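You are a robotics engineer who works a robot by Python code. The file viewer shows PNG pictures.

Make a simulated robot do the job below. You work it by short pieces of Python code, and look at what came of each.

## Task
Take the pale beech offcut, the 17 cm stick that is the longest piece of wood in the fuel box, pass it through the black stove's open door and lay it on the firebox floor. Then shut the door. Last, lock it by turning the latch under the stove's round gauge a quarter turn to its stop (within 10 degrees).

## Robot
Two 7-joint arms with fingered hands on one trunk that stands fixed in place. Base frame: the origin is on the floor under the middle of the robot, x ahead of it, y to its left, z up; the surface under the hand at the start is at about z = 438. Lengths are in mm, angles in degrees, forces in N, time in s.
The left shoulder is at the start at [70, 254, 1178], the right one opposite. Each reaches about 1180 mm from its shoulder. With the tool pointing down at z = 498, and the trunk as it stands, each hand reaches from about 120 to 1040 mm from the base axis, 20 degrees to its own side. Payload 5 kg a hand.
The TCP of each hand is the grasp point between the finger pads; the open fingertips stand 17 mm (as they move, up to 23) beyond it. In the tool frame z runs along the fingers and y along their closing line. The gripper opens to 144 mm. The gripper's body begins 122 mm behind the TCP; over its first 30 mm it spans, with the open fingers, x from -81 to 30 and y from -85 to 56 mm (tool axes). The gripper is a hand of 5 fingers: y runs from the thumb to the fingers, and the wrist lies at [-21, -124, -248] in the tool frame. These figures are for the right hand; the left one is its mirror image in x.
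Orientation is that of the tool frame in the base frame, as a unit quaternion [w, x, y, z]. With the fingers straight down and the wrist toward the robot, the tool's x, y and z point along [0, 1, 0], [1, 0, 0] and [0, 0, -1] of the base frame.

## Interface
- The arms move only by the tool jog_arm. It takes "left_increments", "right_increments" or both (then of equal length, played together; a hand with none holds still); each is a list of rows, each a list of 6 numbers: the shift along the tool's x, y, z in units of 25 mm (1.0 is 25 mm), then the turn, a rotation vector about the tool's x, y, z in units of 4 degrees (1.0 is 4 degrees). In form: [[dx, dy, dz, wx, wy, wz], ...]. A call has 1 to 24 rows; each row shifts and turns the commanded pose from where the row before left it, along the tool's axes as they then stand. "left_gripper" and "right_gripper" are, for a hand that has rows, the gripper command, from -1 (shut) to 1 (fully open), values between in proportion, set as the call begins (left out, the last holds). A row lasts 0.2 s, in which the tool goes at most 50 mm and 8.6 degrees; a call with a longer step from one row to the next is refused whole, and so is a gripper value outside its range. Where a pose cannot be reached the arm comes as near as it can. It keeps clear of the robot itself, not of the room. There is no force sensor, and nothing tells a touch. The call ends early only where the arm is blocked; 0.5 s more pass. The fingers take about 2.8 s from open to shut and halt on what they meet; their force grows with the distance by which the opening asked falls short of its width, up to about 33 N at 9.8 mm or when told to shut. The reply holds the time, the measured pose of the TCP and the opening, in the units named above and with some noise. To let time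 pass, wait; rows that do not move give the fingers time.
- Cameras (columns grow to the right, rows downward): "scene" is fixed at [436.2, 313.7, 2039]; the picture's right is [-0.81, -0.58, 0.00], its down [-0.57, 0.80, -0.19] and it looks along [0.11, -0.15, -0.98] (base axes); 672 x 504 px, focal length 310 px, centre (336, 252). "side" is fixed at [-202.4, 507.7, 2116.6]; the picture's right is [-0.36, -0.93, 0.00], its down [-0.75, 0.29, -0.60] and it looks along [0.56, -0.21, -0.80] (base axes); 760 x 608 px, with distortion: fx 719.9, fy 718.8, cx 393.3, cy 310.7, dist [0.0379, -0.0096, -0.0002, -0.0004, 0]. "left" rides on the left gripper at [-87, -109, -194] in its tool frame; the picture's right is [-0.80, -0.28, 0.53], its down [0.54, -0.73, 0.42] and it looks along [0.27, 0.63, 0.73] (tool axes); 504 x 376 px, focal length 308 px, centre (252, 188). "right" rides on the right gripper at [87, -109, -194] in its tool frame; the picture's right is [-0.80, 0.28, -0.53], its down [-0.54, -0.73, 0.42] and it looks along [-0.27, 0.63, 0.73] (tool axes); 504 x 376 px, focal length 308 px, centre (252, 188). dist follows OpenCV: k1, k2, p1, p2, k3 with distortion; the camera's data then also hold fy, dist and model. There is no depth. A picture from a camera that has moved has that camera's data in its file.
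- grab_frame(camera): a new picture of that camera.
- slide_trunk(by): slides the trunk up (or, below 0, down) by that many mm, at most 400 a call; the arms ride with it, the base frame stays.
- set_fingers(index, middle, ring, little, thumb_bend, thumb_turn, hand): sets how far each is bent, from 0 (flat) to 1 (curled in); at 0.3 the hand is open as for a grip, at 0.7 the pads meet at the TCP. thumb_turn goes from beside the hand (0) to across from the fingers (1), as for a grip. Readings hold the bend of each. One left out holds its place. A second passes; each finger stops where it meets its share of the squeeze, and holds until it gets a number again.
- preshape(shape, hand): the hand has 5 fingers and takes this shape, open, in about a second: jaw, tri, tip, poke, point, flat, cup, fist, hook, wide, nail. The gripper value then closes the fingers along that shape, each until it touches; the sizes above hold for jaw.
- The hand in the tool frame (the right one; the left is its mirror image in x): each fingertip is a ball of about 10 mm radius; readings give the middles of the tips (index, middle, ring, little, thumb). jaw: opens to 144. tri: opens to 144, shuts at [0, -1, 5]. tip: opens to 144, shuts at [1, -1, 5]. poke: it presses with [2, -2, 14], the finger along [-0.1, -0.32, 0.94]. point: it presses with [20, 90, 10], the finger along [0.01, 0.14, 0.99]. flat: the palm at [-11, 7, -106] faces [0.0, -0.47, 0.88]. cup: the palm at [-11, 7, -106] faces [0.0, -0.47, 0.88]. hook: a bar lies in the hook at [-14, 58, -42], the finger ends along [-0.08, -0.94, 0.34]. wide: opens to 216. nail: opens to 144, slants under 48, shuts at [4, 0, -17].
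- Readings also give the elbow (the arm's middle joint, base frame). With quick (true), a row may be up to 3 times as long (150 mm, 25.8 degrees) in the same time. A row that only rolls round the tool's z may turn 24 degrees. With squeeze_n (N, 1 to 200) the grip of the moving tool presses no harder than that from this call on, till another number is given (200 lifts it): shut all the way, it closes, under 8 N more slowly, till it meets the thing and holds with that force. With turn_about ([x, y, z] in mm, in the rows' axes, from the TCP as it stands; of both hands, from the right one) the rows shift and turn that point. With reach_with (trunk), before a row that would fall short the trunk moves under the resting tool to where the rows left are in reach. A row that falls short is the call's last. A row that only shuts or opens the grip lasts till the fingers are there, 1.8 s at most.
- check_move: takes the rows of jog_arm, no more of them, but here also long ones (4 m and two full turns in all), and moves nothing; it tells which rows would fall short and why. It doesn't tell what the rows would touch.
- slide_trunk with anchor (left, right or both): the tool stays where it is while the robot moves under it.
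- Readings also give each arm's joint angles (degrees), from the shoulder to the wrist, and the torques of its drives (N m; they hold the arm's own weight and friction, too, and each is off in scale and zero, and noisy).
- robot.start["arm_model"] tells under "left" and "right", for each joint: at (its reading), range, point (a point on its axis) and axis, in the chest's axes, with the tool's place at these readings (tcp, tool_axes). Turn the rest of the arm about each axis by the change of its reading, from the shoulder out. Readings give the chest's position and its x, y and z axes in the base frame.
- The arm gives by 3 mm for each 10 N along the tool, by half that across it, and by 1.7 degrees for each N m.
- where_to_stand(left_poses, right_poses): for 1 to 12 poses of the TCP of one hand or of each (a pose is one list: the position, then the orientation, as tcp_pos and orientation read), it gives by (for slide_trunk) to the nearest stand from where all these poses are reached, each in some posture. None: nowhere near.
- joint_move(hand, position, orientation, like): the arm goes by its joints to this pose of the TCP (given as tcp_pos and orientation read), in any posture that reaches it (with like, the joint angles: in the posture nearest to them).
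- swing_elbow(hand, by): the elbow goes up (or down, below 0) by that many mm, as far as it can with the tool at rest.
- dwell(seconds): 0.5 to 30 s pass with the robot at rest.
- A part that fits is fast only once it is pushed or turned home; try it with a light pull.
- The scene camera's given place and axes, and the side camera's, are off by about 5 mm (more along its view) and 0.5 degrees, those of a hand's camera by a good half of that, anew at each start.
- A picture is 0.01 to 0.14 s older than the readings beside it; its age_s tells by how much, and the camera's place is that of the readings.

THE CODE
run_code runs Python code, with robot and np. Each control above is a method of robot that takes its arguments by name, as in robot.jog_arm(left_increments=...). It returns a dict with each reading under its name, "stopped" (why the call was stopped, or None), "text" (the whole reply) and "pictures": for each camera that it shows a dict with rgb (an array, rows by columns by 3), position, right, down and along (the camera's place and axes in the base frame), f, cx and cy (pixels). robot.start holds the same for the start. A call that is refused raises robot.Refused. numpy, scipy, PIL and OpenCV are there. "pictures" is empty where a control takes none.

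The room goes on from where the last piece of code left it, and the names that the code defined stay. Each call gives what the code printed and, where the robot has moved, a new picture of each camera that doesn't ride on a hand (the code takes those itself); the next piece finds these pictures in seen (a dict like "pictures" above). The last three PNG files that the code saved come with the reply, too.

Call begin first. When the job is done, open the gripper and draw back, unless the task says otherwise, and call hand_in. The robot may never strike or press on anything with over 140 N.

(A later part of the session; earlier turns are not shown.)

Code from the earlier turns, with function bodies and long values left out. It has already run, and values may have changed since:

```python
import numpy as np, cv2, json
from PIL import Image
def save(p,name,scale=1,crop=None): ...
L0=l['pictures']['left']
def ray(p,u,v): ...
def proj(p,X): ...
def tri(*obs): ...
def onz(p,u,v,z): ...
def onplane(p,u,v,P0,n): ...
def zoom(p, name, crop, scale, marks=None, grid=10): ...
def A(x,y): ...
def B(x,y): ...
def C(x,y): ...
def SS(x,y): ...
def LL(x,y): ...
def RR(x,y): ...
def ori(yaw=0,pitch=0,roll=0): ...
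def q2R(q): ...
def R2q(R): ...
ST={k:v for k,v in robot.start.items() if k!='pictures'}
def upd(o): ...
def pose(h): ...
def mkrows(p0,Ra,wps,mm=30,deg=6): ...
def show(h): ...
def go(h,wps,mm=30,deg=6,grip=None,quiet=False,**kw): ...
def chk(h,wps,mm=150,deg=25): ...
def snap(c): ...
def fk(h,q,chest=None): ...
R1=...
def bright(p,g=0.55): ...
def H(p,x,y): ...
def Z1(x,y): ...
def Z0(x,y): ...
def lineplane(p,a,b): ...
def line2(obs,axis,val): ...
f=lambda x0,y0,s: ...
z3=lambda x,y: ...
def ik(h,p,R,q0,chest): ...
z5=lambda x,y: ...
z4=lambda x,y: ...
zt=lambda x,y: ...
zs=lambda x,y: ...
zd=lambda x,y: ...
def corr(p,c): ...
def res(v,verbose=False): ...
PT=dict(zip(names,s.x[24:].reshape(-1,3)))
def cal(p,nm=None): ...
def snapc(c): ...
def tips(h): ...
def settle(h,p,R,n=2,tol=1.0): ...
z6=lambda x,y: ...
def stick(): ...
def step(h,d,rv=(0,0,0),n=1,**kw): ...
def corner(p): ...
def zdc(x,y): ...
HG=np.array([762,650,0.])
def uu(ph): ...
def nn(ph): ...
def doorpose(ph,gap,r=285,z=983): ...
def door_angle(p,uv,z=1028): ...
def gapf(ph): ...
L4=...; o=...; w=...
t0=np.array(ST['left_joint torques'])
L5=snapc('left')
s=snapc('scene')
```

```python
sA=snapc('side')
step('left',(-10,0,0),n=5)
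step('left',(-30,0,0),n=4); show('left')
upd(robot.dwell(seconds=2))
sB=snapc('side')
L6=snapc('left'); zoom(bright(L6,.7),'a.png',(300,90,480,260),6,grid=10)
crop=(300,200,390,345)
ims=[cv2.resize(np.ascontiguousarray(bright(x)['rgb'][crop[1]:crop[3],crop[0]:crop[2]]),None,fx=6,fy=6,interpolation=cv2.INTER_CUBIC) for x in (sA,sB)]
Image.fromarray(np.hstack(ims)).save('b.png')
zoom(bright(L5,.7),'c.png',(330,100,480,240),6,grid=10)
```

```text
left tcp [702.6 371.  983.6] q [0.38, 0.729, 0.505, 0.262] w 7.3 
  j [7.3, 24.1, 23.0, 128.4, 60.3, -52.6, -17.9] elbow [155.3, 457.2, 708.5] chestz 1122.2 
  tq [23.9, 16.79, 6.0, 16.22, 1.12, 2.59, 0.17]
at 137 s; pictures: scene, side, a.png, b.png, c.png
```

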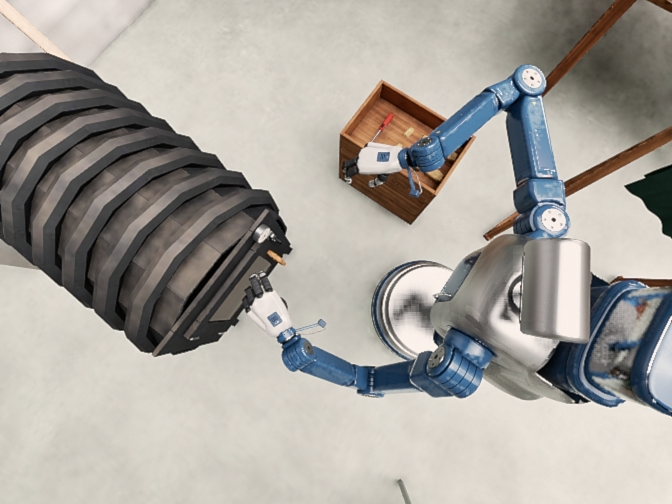

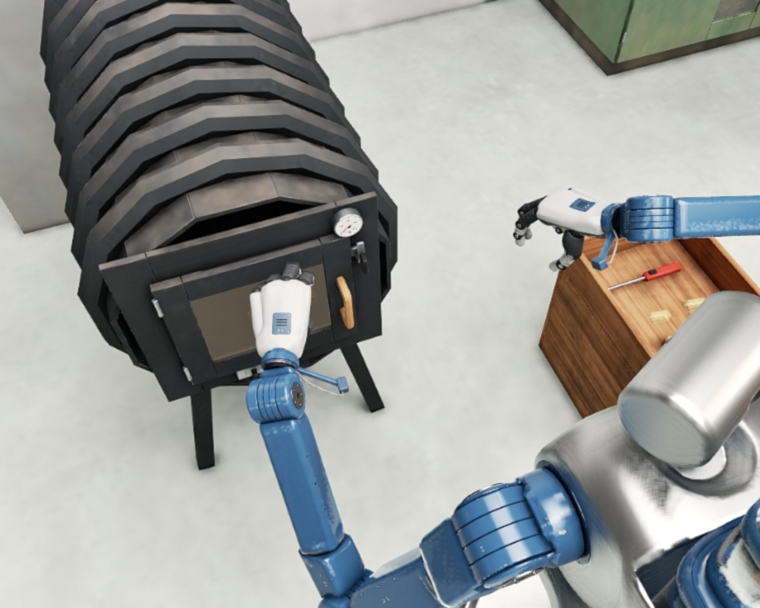

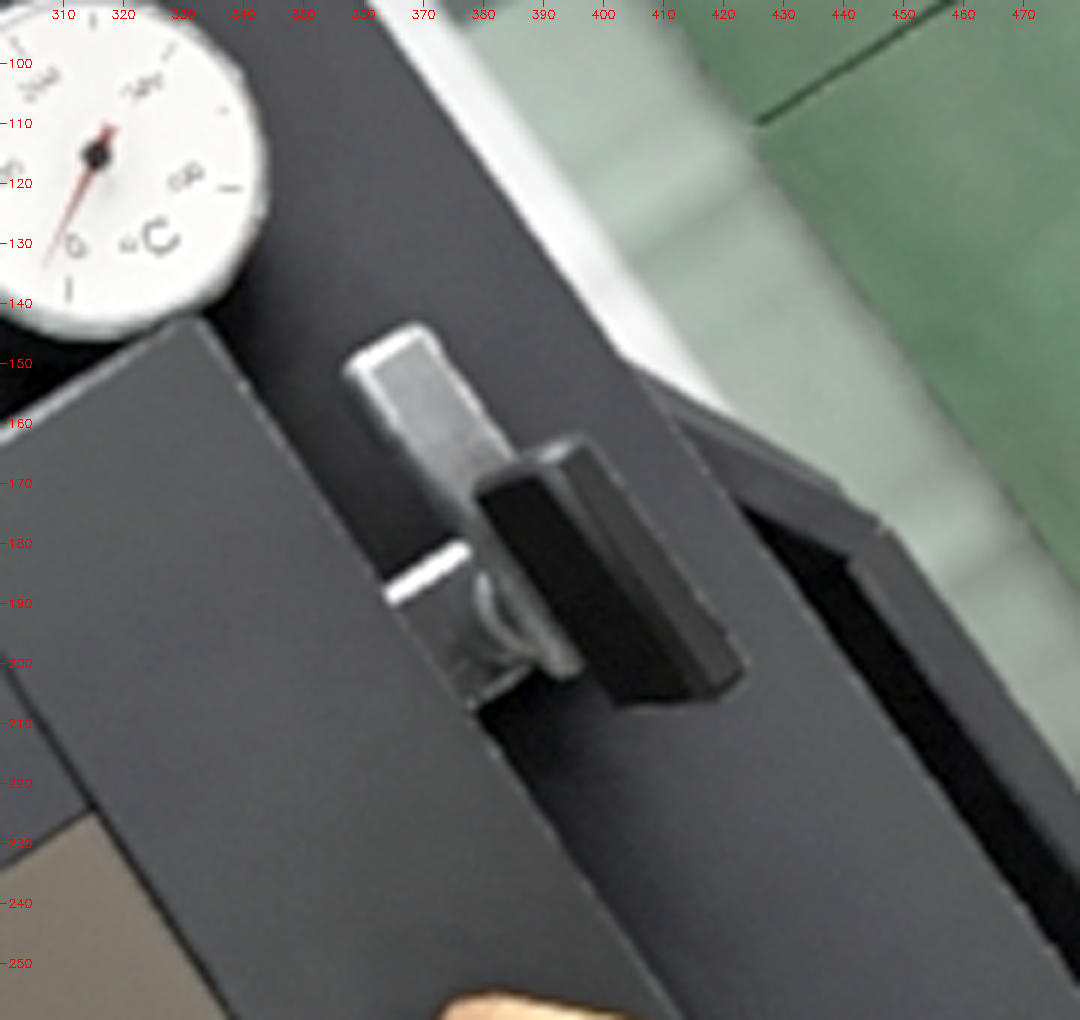

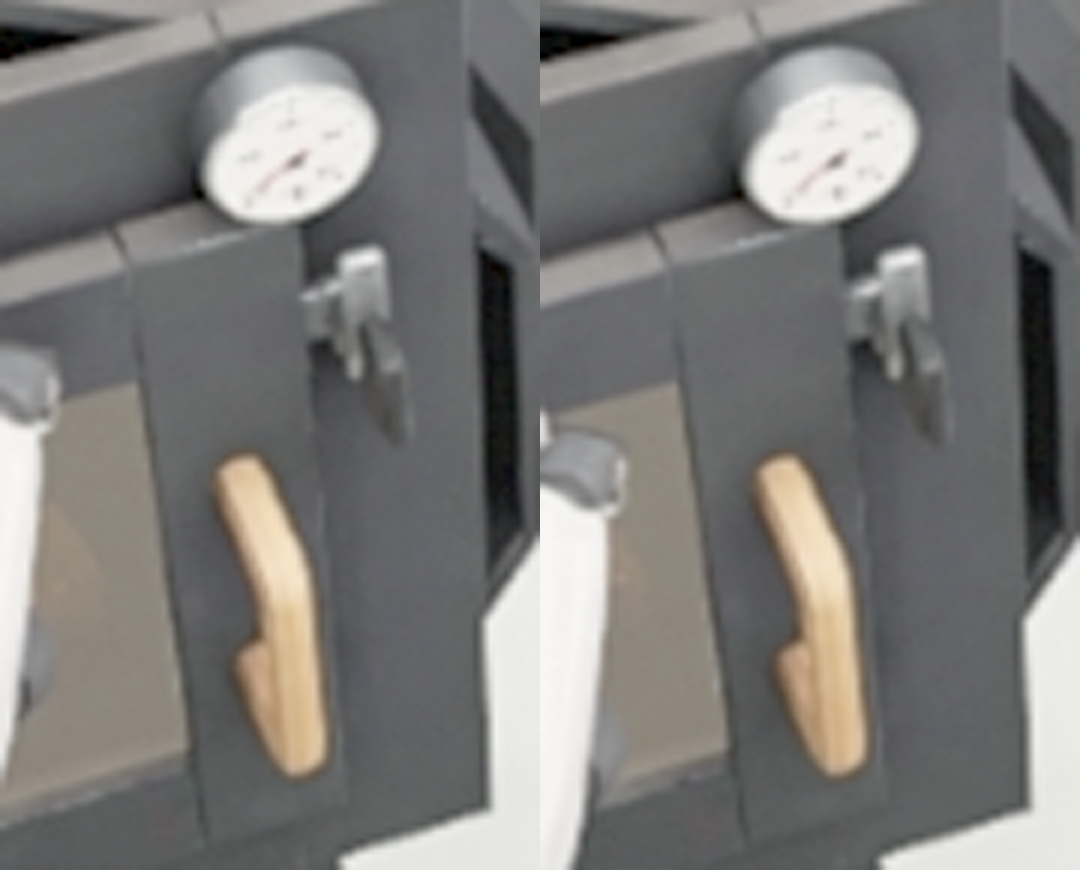

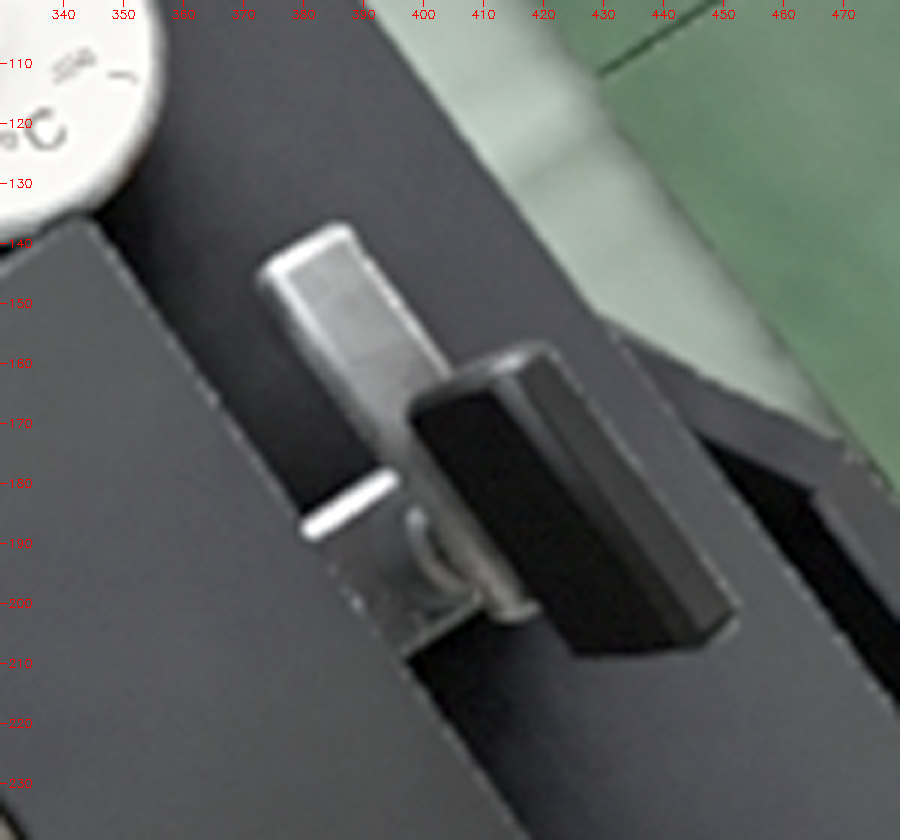

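```python
z6_=lambda x,y:(L6,300+x/6-.5,90+y/6-.5)
z5_=lambda x,y:(L5,330+x/6-.5,100+y/6-.5)
R1c=cal(R1);L0c=cal(L0)
Z1c=lambda x,y:(R1c,200+x/7-.5,y/7-.5)
Z0c=lambda x,y:(L0c,320+x/8-.5,y/8-.5)
pts={'grip top front right':[z6_(583,436),z5_(549,343),Z1c(291,423),Z0c(507,158)],
'grip top front left':[z6_(541,456),z5_(498,366),Z1c(256,402),Z0c(465,190)],
'grip bot front right':[z6_(750,671),z5_(740,618),Z0c(568,358)],
'grip bot front left':[z6_(713,701),z5_(698,649),Z1c(120,610)],
'grip top back left':[z6_(474,490),z5_(408,412),Z0c(390,135)],
'tongue top right':[z6_(424,323),z5_(347,226),Z1c(470,340)],
'tongue top left':[z6_(360,365),z5_(275,270),Z1c(420,287)],
}
for k,v in pts.items(): print(k,*tri(*v))
w=[(np.array([650,330,975]),ori(-10,70,20)),(np.array([660,231,961]),ori(0,90,90))]
o=chk('left',w+[(np.array([733,231,961]),ori(0,90,90)),(np.array([733,231,961]),ori(0,90,-5))])
if 'fall short' not in o['text']:
    go('left',w,mm=20,deg=5,grip=-0.45)
    settle('left',*w[1]); show('left'); print(tips('left'))
    L7=snapc('left'); zoom(bright(L7,.7),'a.png',(0,0,504,376),2,grid=50,marks=[PT['grip_t'],PT['grip_b']]+list(tips('left')[[0,1,4]]))
```

```text
grip top front right [725.6 226.8 980.5] [0.5, 1.4, 0.8, 1.3]
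grip top front left [725.6 233.8 980.8] [0.8, 0.6, 0.9, 1.2]
grip bot front right [727.9 225.4 938.5] [0.8, 0.7, 0.3]
grip bot front left [725.4 233.8 939.5] [0.5, 1.1, 1.3]
grip top back left [750.5 233.2 979.9] [0.7, 0.5, 0.6]
tongue top right [ 751.5  223.4 1006.1] [0.7, 0.6, 0.1]
tongue top left [ 751.5  236.  1006.5] [0.2, 0.6, 0.4]
every row is in reach
left fingertips at the last pose, as now bent (base frame): [[739.0, 221.0, 977.0], [738.0, 245.0, 975.0], [655.0, 266.0, 948.0], [646.0, 282.0, 945.0], [737.0, 231.0, 947.0]]
left tcp [660.8 231.8 960.3] q [-0.002, 0.704, -0.001, 0.71] w 39.5 
  j [-2.2, 40.3, -0.6, 139.4, 51.7, -32.8, -91.5] elbow [91.7, 555.4, 761.8] chestz 1121.8 
  tq [18.31, 15.06, 9.68, 15.46, 0.11, 2.82, 0.35]
left tcp [660.1 231.3 961.6] q [0.001, 0.707, 0.001, 0.707] w 39.5 
  j [-1.9, 40.1, -0.6, 139.5, 51.7, -33.4, -90.9] elbow [93.2, 556.6, 762.8] chestz 1121.8 
  tq [18.26, 14.43, 9.72, 15.74, 0.02, 2.76, 0.27]
[[ 665.9  201.3  949.7]
 [ 665.3  201.1  973.8]
 [ 581.3  241.5  996.6]
 [ 573.2  243.5 1012.2]
 [ 663.8  262.3  961.4]]
at 142 s; pictures: scene, side, a.png
```

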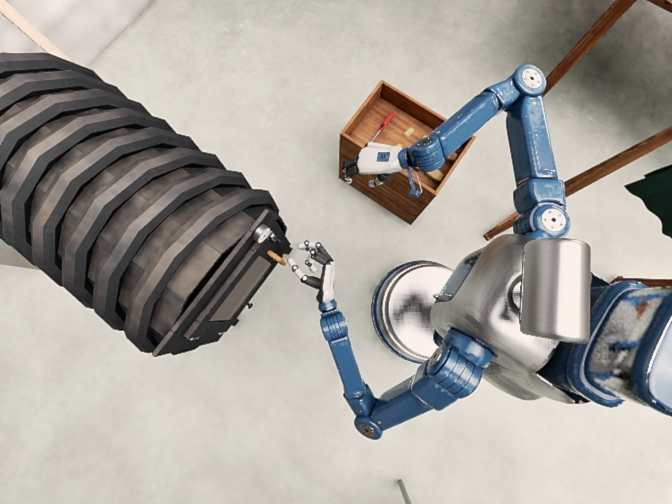

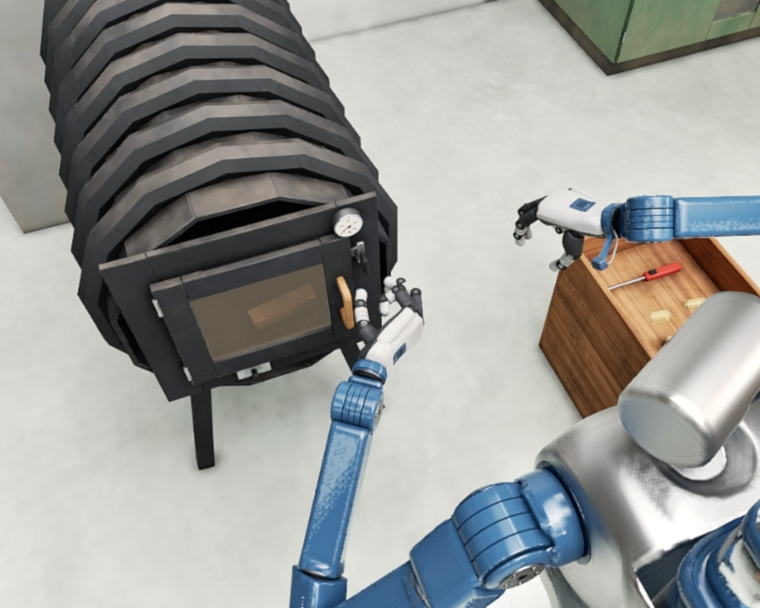

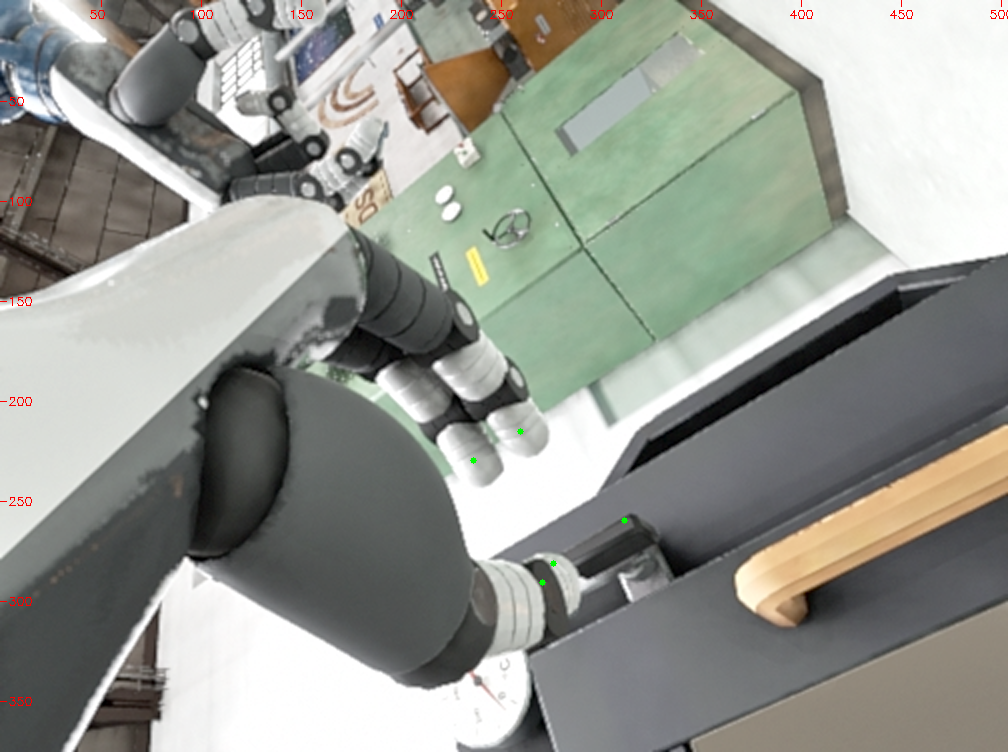

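```python
for uv in [(442,575),(360,680)]: print('base',onplane(*Z1c(*uv),[781,0,0],[1,0,0]))
for uv in [(218,172),(278,292)]: print('base',onplane(*Z0c(*uv),[781,0,0],[1,0,0]))
print('tongue bottom',*tri(Z1c(268,635),Z0c(402,295),z6_(567,679)))
zoom(bright(L7,.6),'a.png',(260,235,360,325),10,grid=10,marks=[np.array([725.5,y,z]) for y in (226,234) for z in (939,980.5)]+[np.array([750.5,234,939])])
```

```text
base [781.  215.9 971.4]
base [781.  216.6 947.6]
base [781.  251.3 973.3]
base [781.  249.  944.7]
tongue bottom [765.2 231.9 943.8] [2.9, 4.3, 1.6]
at 142 s; pictures: a.png
```

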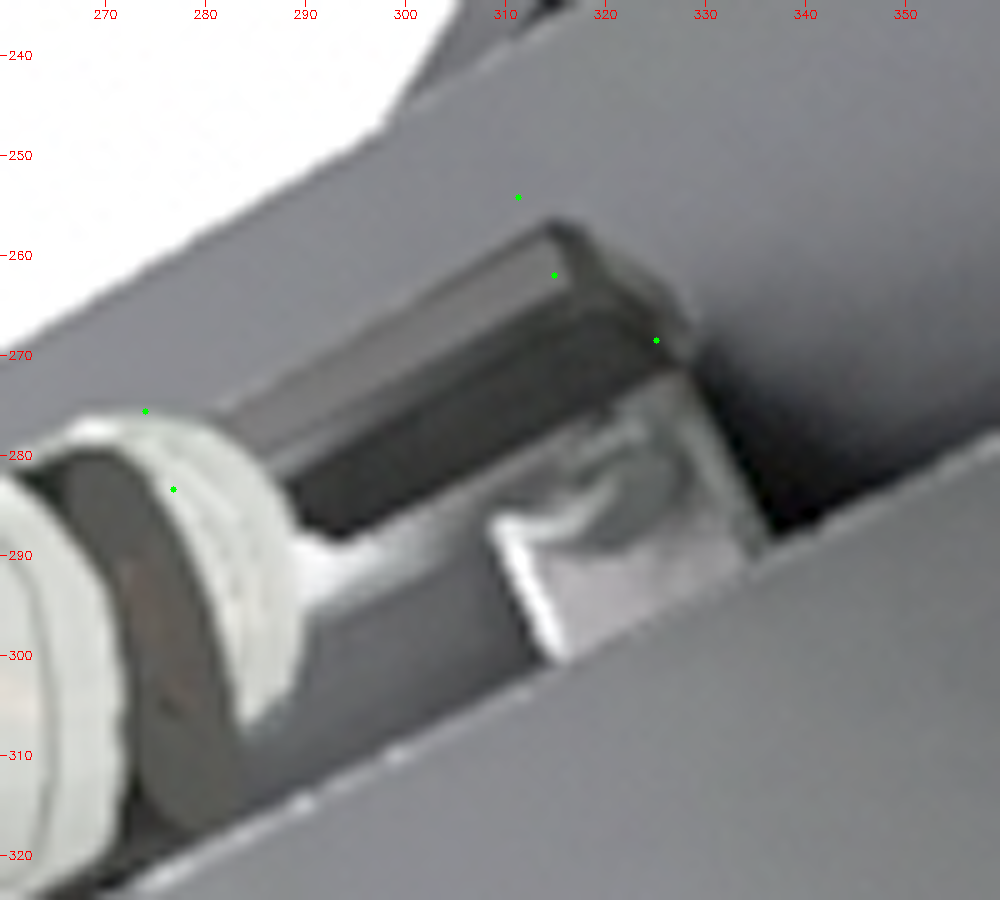

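```python
RL=ori(0,90,90)
go('left',(np.array([705,231.5,959]),RL),mm=8,deg=1)
go('left',(np.array([732.5,231.5,959]),RL),mm=5,deg=1)
settle('left',np.array([732.5,231.5,959]),RL,tol=1.2); show('left'); print(tips('left')[[0,1,4]])
L8=snapc('left'); zoom(bright(L8,.6),'a.png',(190,170,350,330),6,grid=10)
s=snapc('side'); zoom(bright(s),'b.png',(310,205,420,345),7,grid=10)
```

```text
left tcp [704.9 231.6 958.7] q [0.001, 0.708, 0.001, 0.707] w 39.5 
  j [4.4, 39.7, -4.6, 133.7, 52.8, -33.0, -92.3] elbow [130.1, 550.3, 767.9] chestz 1122.2 
  tq [21.56, 14.83, 10.44, 16.23, 0.29, 2.83, 0.33]
left tcp [731.4 231.3 959.2] q [-0.002, 0.71, -0.002, 0.704] w 39.5 
  j [8.4, 39.4, -6.7, 130.2, 53.8, -33.6, -93.3] elbow [157.8, 547.5, 767.3] chestz 1123.5 
  tq [23.87, 14.45, 10.63, 16.18, 0.25, 2.69, 0.34]
left tcp [731.4 231.3 959.2] q [-0.002, 0.71, -0.002, 0.704] w 39.5 
  j [8.4, 39.4, -6.7, 130.2, 53.8, -33.6, -93.3] elbow [157.8, 547.5, 767.3] chestz 1123.5 
  tq [23.87, 14.45, 10.63, 16.18, 0.25, 2.69, 0.34]
[[737.1 201.4 947. ]
 [736.7 201.  971.1]
 [735.1 262.3 959.2]]
at 145 s; pictures: scene, side, a.png, b.png
```

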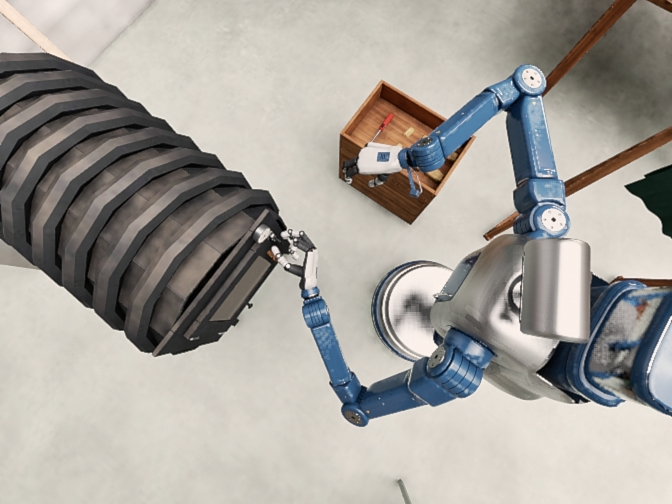

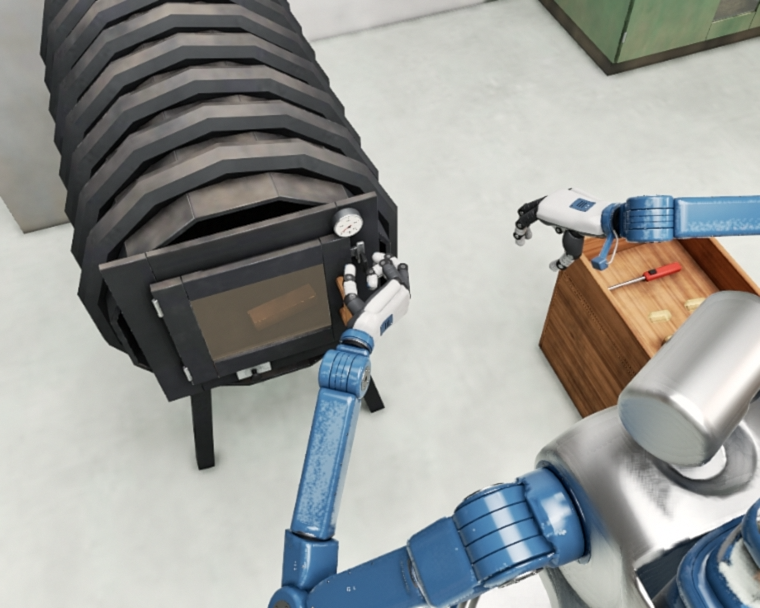

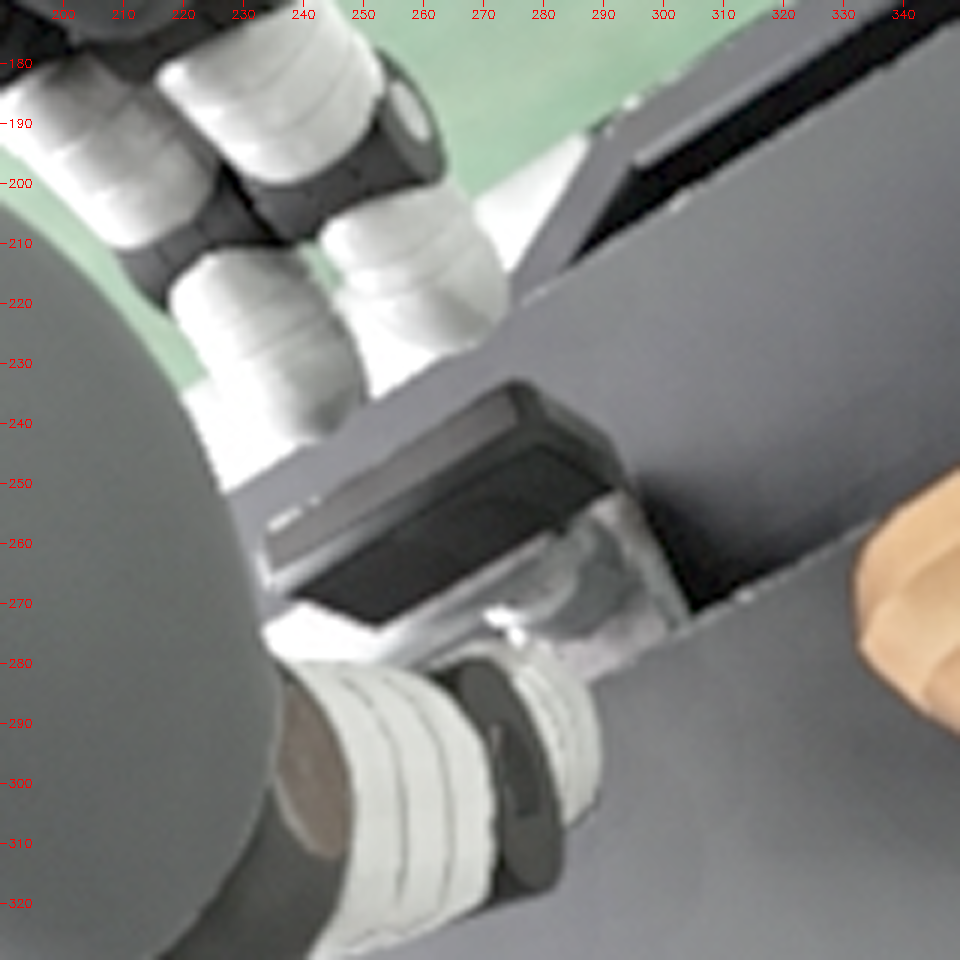

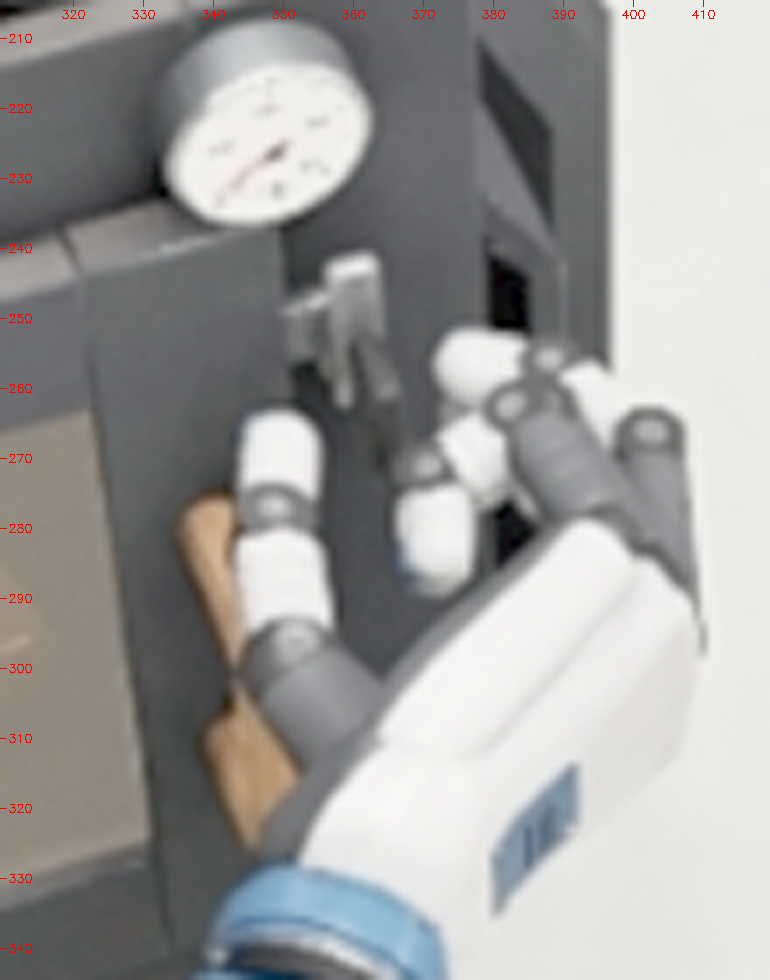

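```python
step('left',(1.5,0,0))
upd(robot.jog_arm(left_increments=[[0]*6]*4,left_gripper=-1,squeeze_n=20)); show('left'); print(ST['left_fingertips'],tips('left')[[0,1,4]])
L9=snapc('left'); zoom(bright(L9,.6),'a.png',(190,170,350,330),6,grid=10)
def roll():
    R=pose('left')[1]; return np.degrees(np.arctan2(R[2,1],-R[1,1]))
if 4<ST['left_gripper_width']<12:
    for i in range(2):
        o=upd(robot.jog_arm(left_increments=[[0,0,0,0,0,-0.75]]*5)); print(o['stopped'],round(roll(),1),pose('left')[0],ST['left_gripper_width'],ST['left_joint torques'],ST['left_fingertips'])
    L9=snapc('left'); zoom(bright(L9,.6),'b.png',(190,170,350,330),6,grid=10)
    s=snapc('side'); zoom(bright(s),'c.png',(310,205,420,345),7,grid=10)
```

```text
left tcp [733.9 230.4 961.3] q [-0.001, 0.71, -0.003, 0.704] w 6.2 
  j [8.8, 39.4, -7.0, 130.0, 53.8, -33.6, -93.4] elbow [160.5, 544.8, 768.8] chestz 1123.5 
  tq [25.84, 15.12, 11.5, 15.95, -0.11, 2.85, 0.28]
[[-11.2, 12.5, 5.4], [13.0, 13.1, 5.2], [35.3, -10.0, -89.5], [51.5, -10.1, -97.6], [0.2, -13.1, 3.8]] [[739.2 217.9 950. ]
 [739.2 217.2 974.2]
 [737.7 243.5 961.5]]
None 14.9 [733.8 230.2 961. ] 6.4 [23.48, 13.86, 10.83, 17.65, 0.26, 2.7, 0.35] [[-11.7, 11.5, 5.3], [13.2, 12.7, 5.3], [36.1, -5.9, -92.9], [53.5, -8.2, -99.9], [0.2, -13.1, 3.8]]
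None 29.5 [733.9 230.3 961. ] 6.4 [22.05, 13.72, 11.02, 17.75, 0.04, 2.83, 0.16] [[-11.7, 11.5, 5.3], [13.2, 12.7, 5.3], [36.1, -5.9, -92.9], [53.5, -8.2, -99.9], [0.2, -13.1, 3.8]]
at 151 s; pictures: scene, side, a.png, b.png, c.png
```

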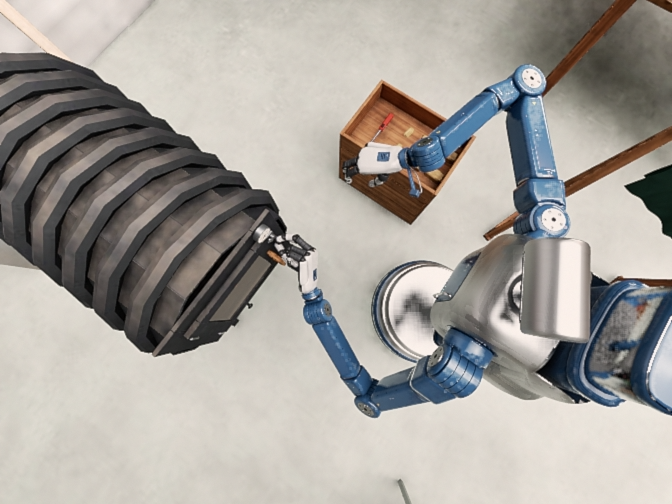

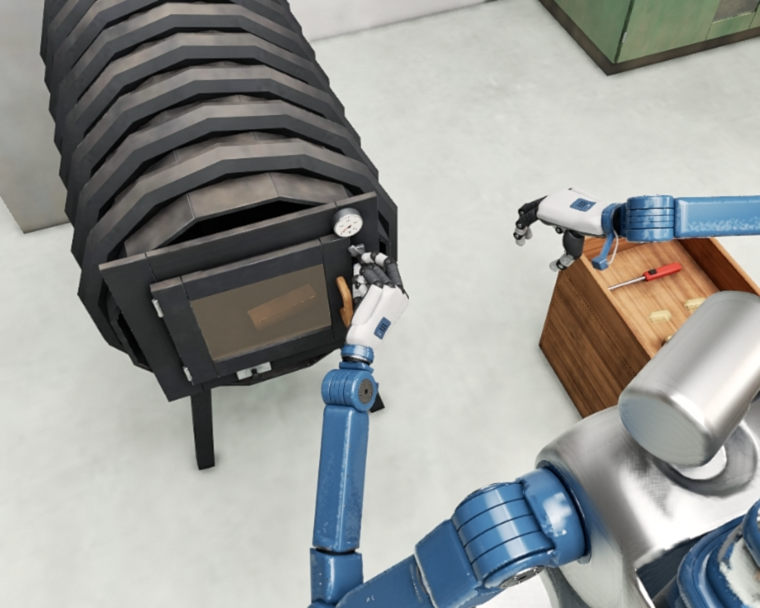

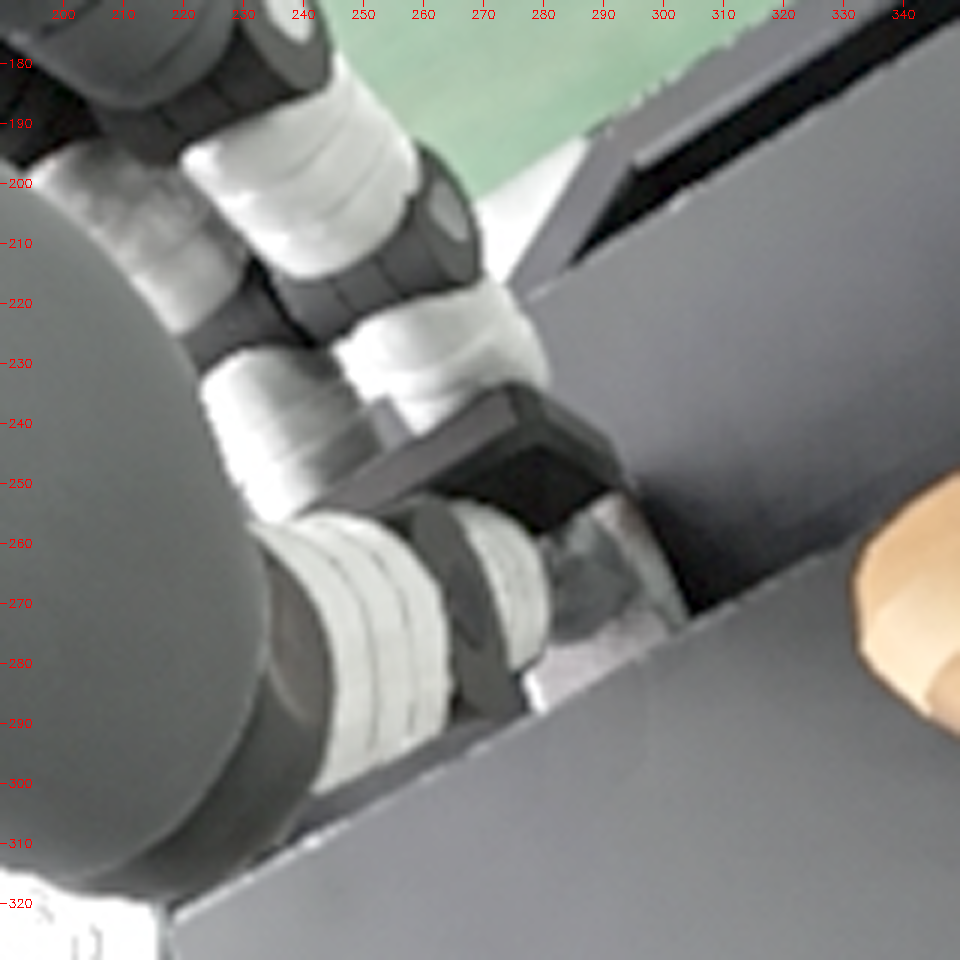

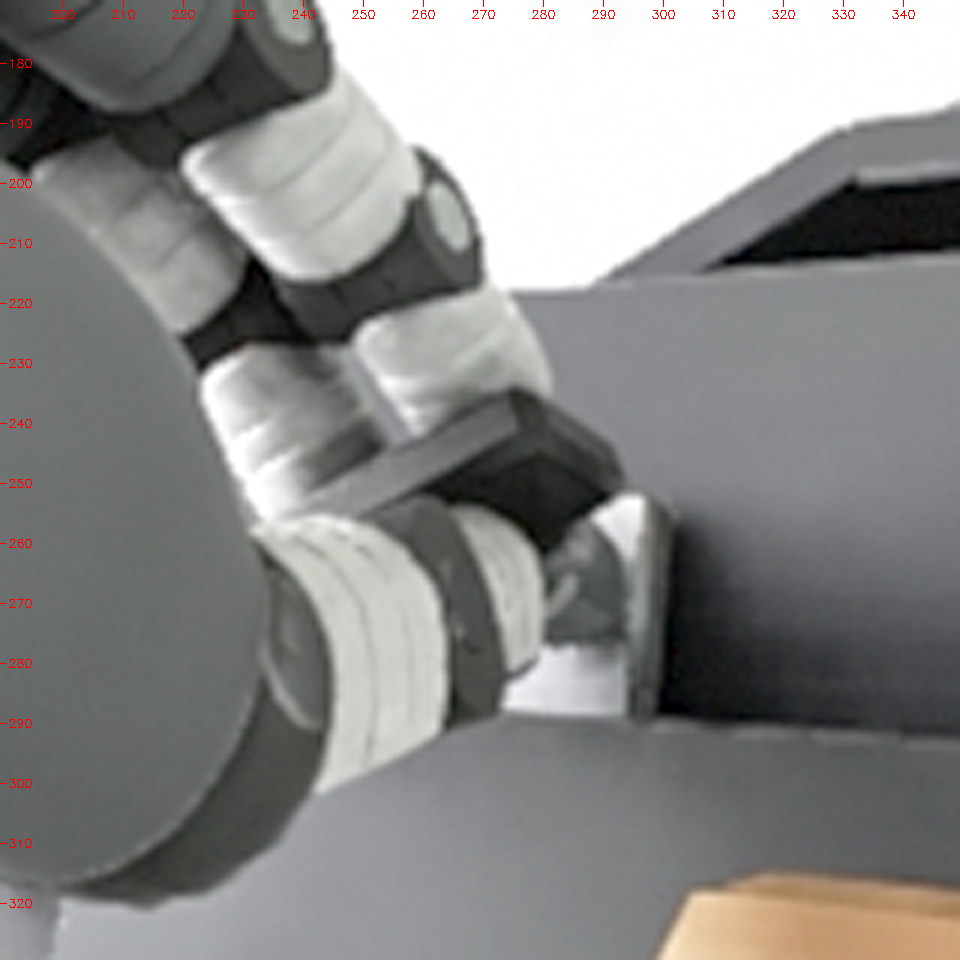

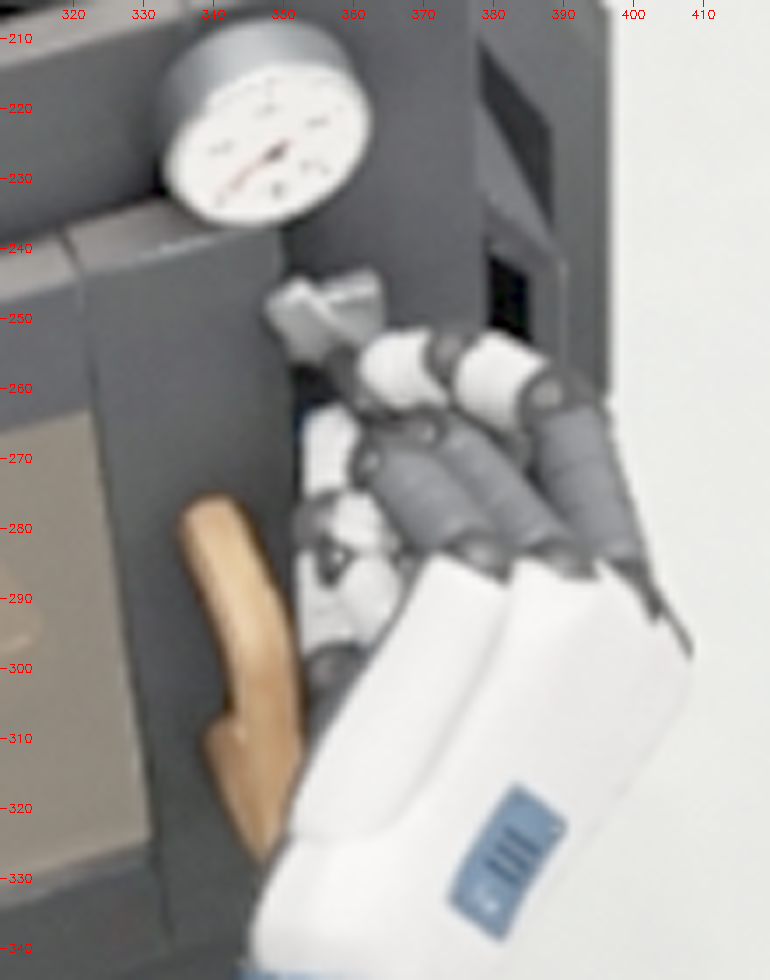

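```python
def rep(o): print(o['stopped'],round(roll(),1),pose('left')[0],ST['left_gripper_width'],ST['left_joint torques'],[ST['left_fingertips'][i] for i in (0,1,4)])
ims=[]
def add():
    p=bright(snap('left'),.6); ims.append(cv2.resize(np.ascontiguousarray(p['rgb'][200:310,215:325]),None,fx=4,fy=4,interpolation=cv2.INTER_CUBIC))
for i in range(3):
    o=upd(robot.jog_arm(left_increments=[[0,0,0,0,0,-0.75]]*6)); rep(o)
    if abs(ST['left_fingertips'][0][1]-ST['left_fingertips'][1][1])>4: break
add()
if roll()>80:
    for i in range(5):
        o=upd(robot.jog_arm(left_increments=[[0,0,0,0,0,-0.375]]*2)); rep(o); add()
        if abs(ST['left_fingertips'][0][1]-ST['left_fingertips'][1][1])>3.5: break
while len(ims)<6: ims.append(ims[0]*0)
Image.fromarray(np.vstack([np.hstack(ims[:3]),np.hstack(ims[3:6])])).save('a.png')
s=snapc('side'); zoom(bright(s),'c.png',(310,205,420,345),7,grid=10)
```

```text
None 47.7 [733.7 230.3 961. ] 6.3 [21.68, 12.61, 11.22, 19.53, -0.17, 2.49, 0.25] [[-11.7, 11.5, 5.3], [13.2, 12.7, 5.3], [0.2, -13.1, 3.8]]
None 65.7 [733.8 230.  961.1] 6.3 [21.62, 10.53, 9.3, 20.35, -0.57, 2.23, 0.16] [[-11.7, 11.5, 5.3], [13.2, 12.7, 5.3], [0.2, -13.1, 3.8]]
None 83.6 [733.7 229.9 961.2] 6.3 [19.51, 8.76, 7.07, 21.7, -1.14, 1.42, 0.19] [[-11.7, 11.5, 5.3], [12.8, 13.0, 4.8], [1.5, -14.1, 4.3]]
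None 86.4 [733.8 230.  961.3] 6.3 [21.57, 9.82, 8.54, 22.09, -1.18, 1.77, 0.11] [[-11.7, 11.5, 5.3], [12.8, 13.0, 4.8], [0.4, -12.9, 3.6]]
None 89.6 [733.8 230.  961.4] 6.3 [21.55, 6.77, 7.28, 22.36, -1.59, 1.82, 0.12] [[-11.7, 11.5, 5.3], [12.8, 13.0, 4.8], [0.4, -12.9, 3.6]]
None 92.5 [734.5 229.8 960.4] 6.3 [22.25, 6.57, 5.57, 23.26, -1.24, 0.7, 0.19] [[-11.7, 11.5, 5.3], [12.8, 13.0, 4.8], [1.5, -12.7, 3.8]]
None 95.2 [734.5 229.9 960.5] 6.3 [20.83, 6.28, 7.08, 22.42, -1.33, 1.38, 0.07] [[-11.8, 11.0, 4.5], [12.8, 13.0, 4.8], [1.5, -12.7, 3.8]]
None 98.3 [734.3 230.2 960.7] 6.4 [20.34, 3.84, 5.09, 23.38, -1.44, 1.01, 0.19] [[-11.8, 11.0, 4.5], [11.7, 14.7, 6.2], [0.9, -14.4, 3.6]]
at 162 s; pictures: scene, side, a.png, c.png
```

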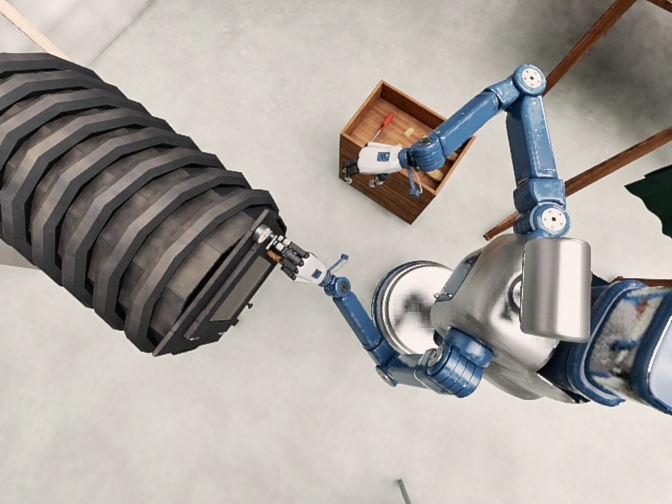

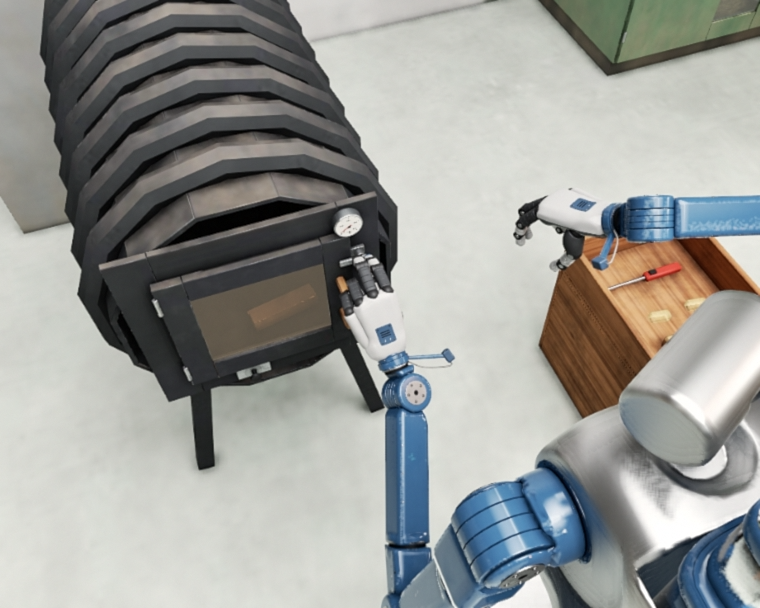

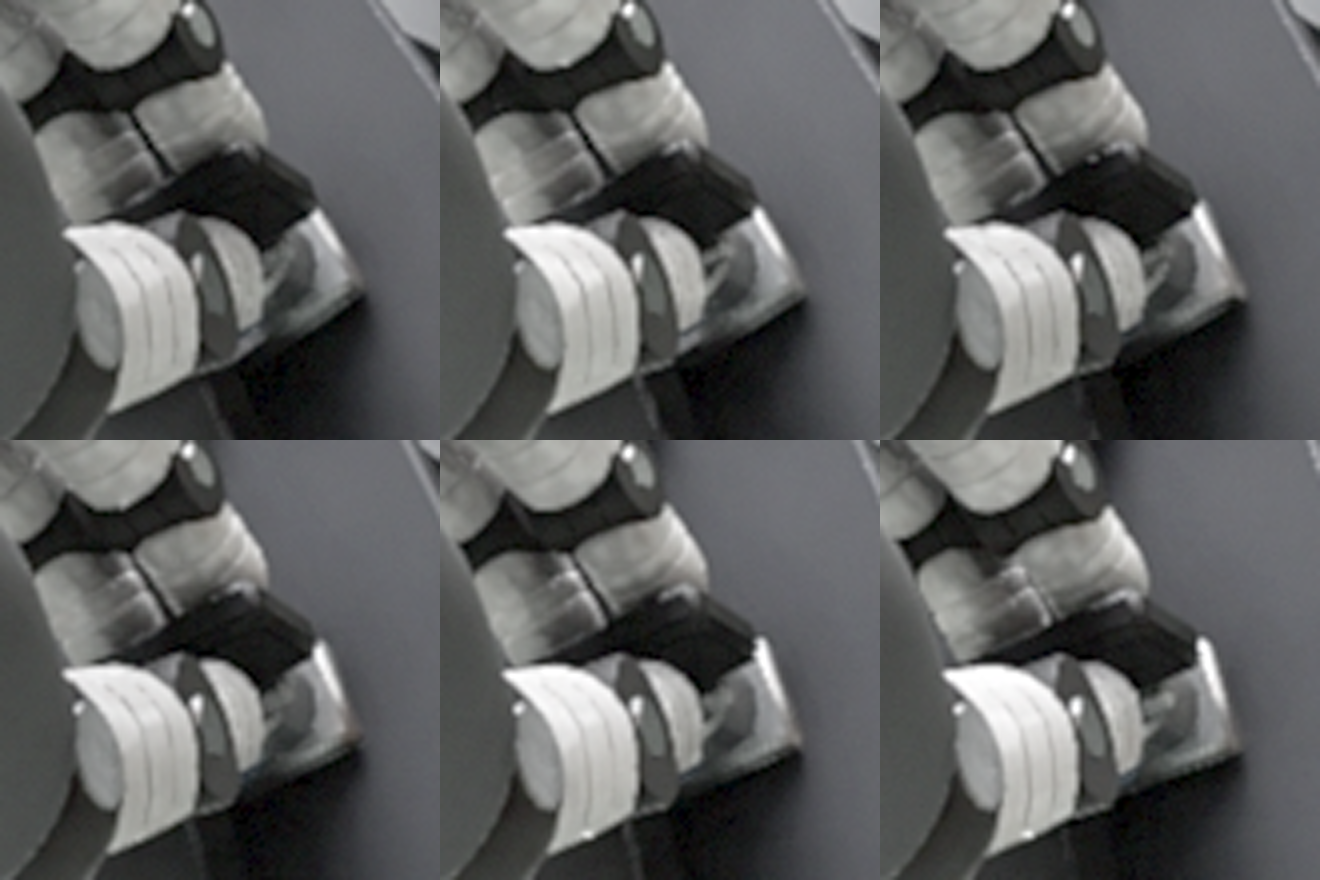

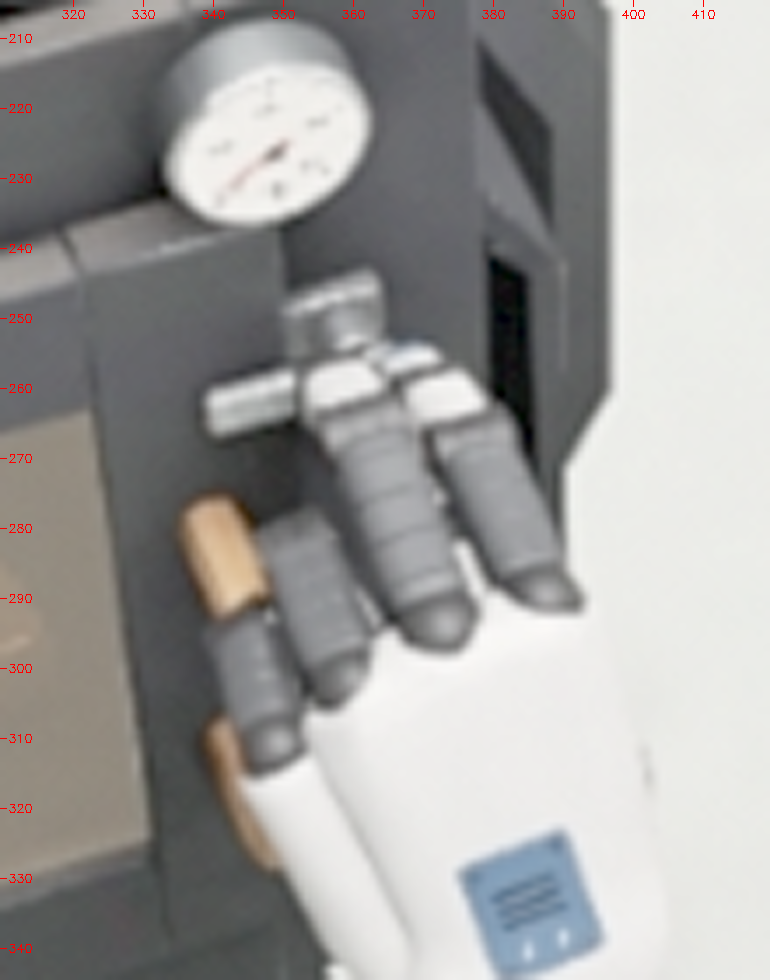

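```python
o=upd(robot.jog_arm(left_increments=[[0,0,0,0,0,0.5]])); rep(o)
o=upd(robot.jog_arm(left_increments=[[0]*6]*2,left_gripper=-0.5)); rep(o)
step('left',(-60,0,0),n=8); show('left')
go('left',(np.array([665,340,985]),ori(-20,65)),mm=15,deg=3)
L10=snapc('left'); zoom(bright(L10,.6),'a.png',(0,0,504,376),2,grid=50)
s=snapc('side'); zoom(bright(s),'c.png',(310,205,420,345),7,grid=10)
c=proj(L10,[745,240,960]).astype(int); print(c)
CR=(c[0]-55,c[1]-55,c[0]+55,c[1]+55)
zoom(bright(L10,.6),'b.png',CR,9,grid=10,marks=[np.array([751.5,231+46,960+dz]) for dz in (-6.5,6.5)]+[np.array([726,231+dy,960]) for dy in (-20,20)])
```

```text
None 96.5 [732.7 229.7 960.1] 6.3 [21.29, 2.33, 4.97, 23.81, -1.65, 0.58, 0.24] [[-11.8, 11.0, 4.5], [11.5, 12.2, 6.1], [-0.1, -14.1, 4.3]]
None 96.8 [733.  231.  960.8] 36.1 [21.57, 4.96, 5.02, 23.21, -1.44, 0.53, 0.18] [[-12.0, 27.9, 4.4], [12.5, 28.1, 6.3], [-0.1, -28.9, 4.4]]
left tcp [674.2 232.  960. ] q [0.528, 0.471, 0.529, 0.468] w 36.1 
  j [-7.1, 17.3, -12.5, 128.8, 76.9, 25.6, -66.2] elbow [46.2, 384.1, 670.9] chestz 1121.9 
  tq [17.15, 5.71, 4.7, 22.98, -1.69, 0.65, 0.17]
left tcp [666.  339.4 986.1] q [0.441, 0.69, 0.484, 0.309] w 36.1 
  j [-17.9, 63.8, 9.3, 134.0, 144.6, 15.4, -82.8] elbow [43.4, 677.3, 919.2] chestz 1121.1 
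  tq [16.41, 24.08, 13.35, 11.61, -1.3, 0.37, 0.16]
[359 230]
at 170 s; pictures: scene, side, a.png, c.png, b.png
```

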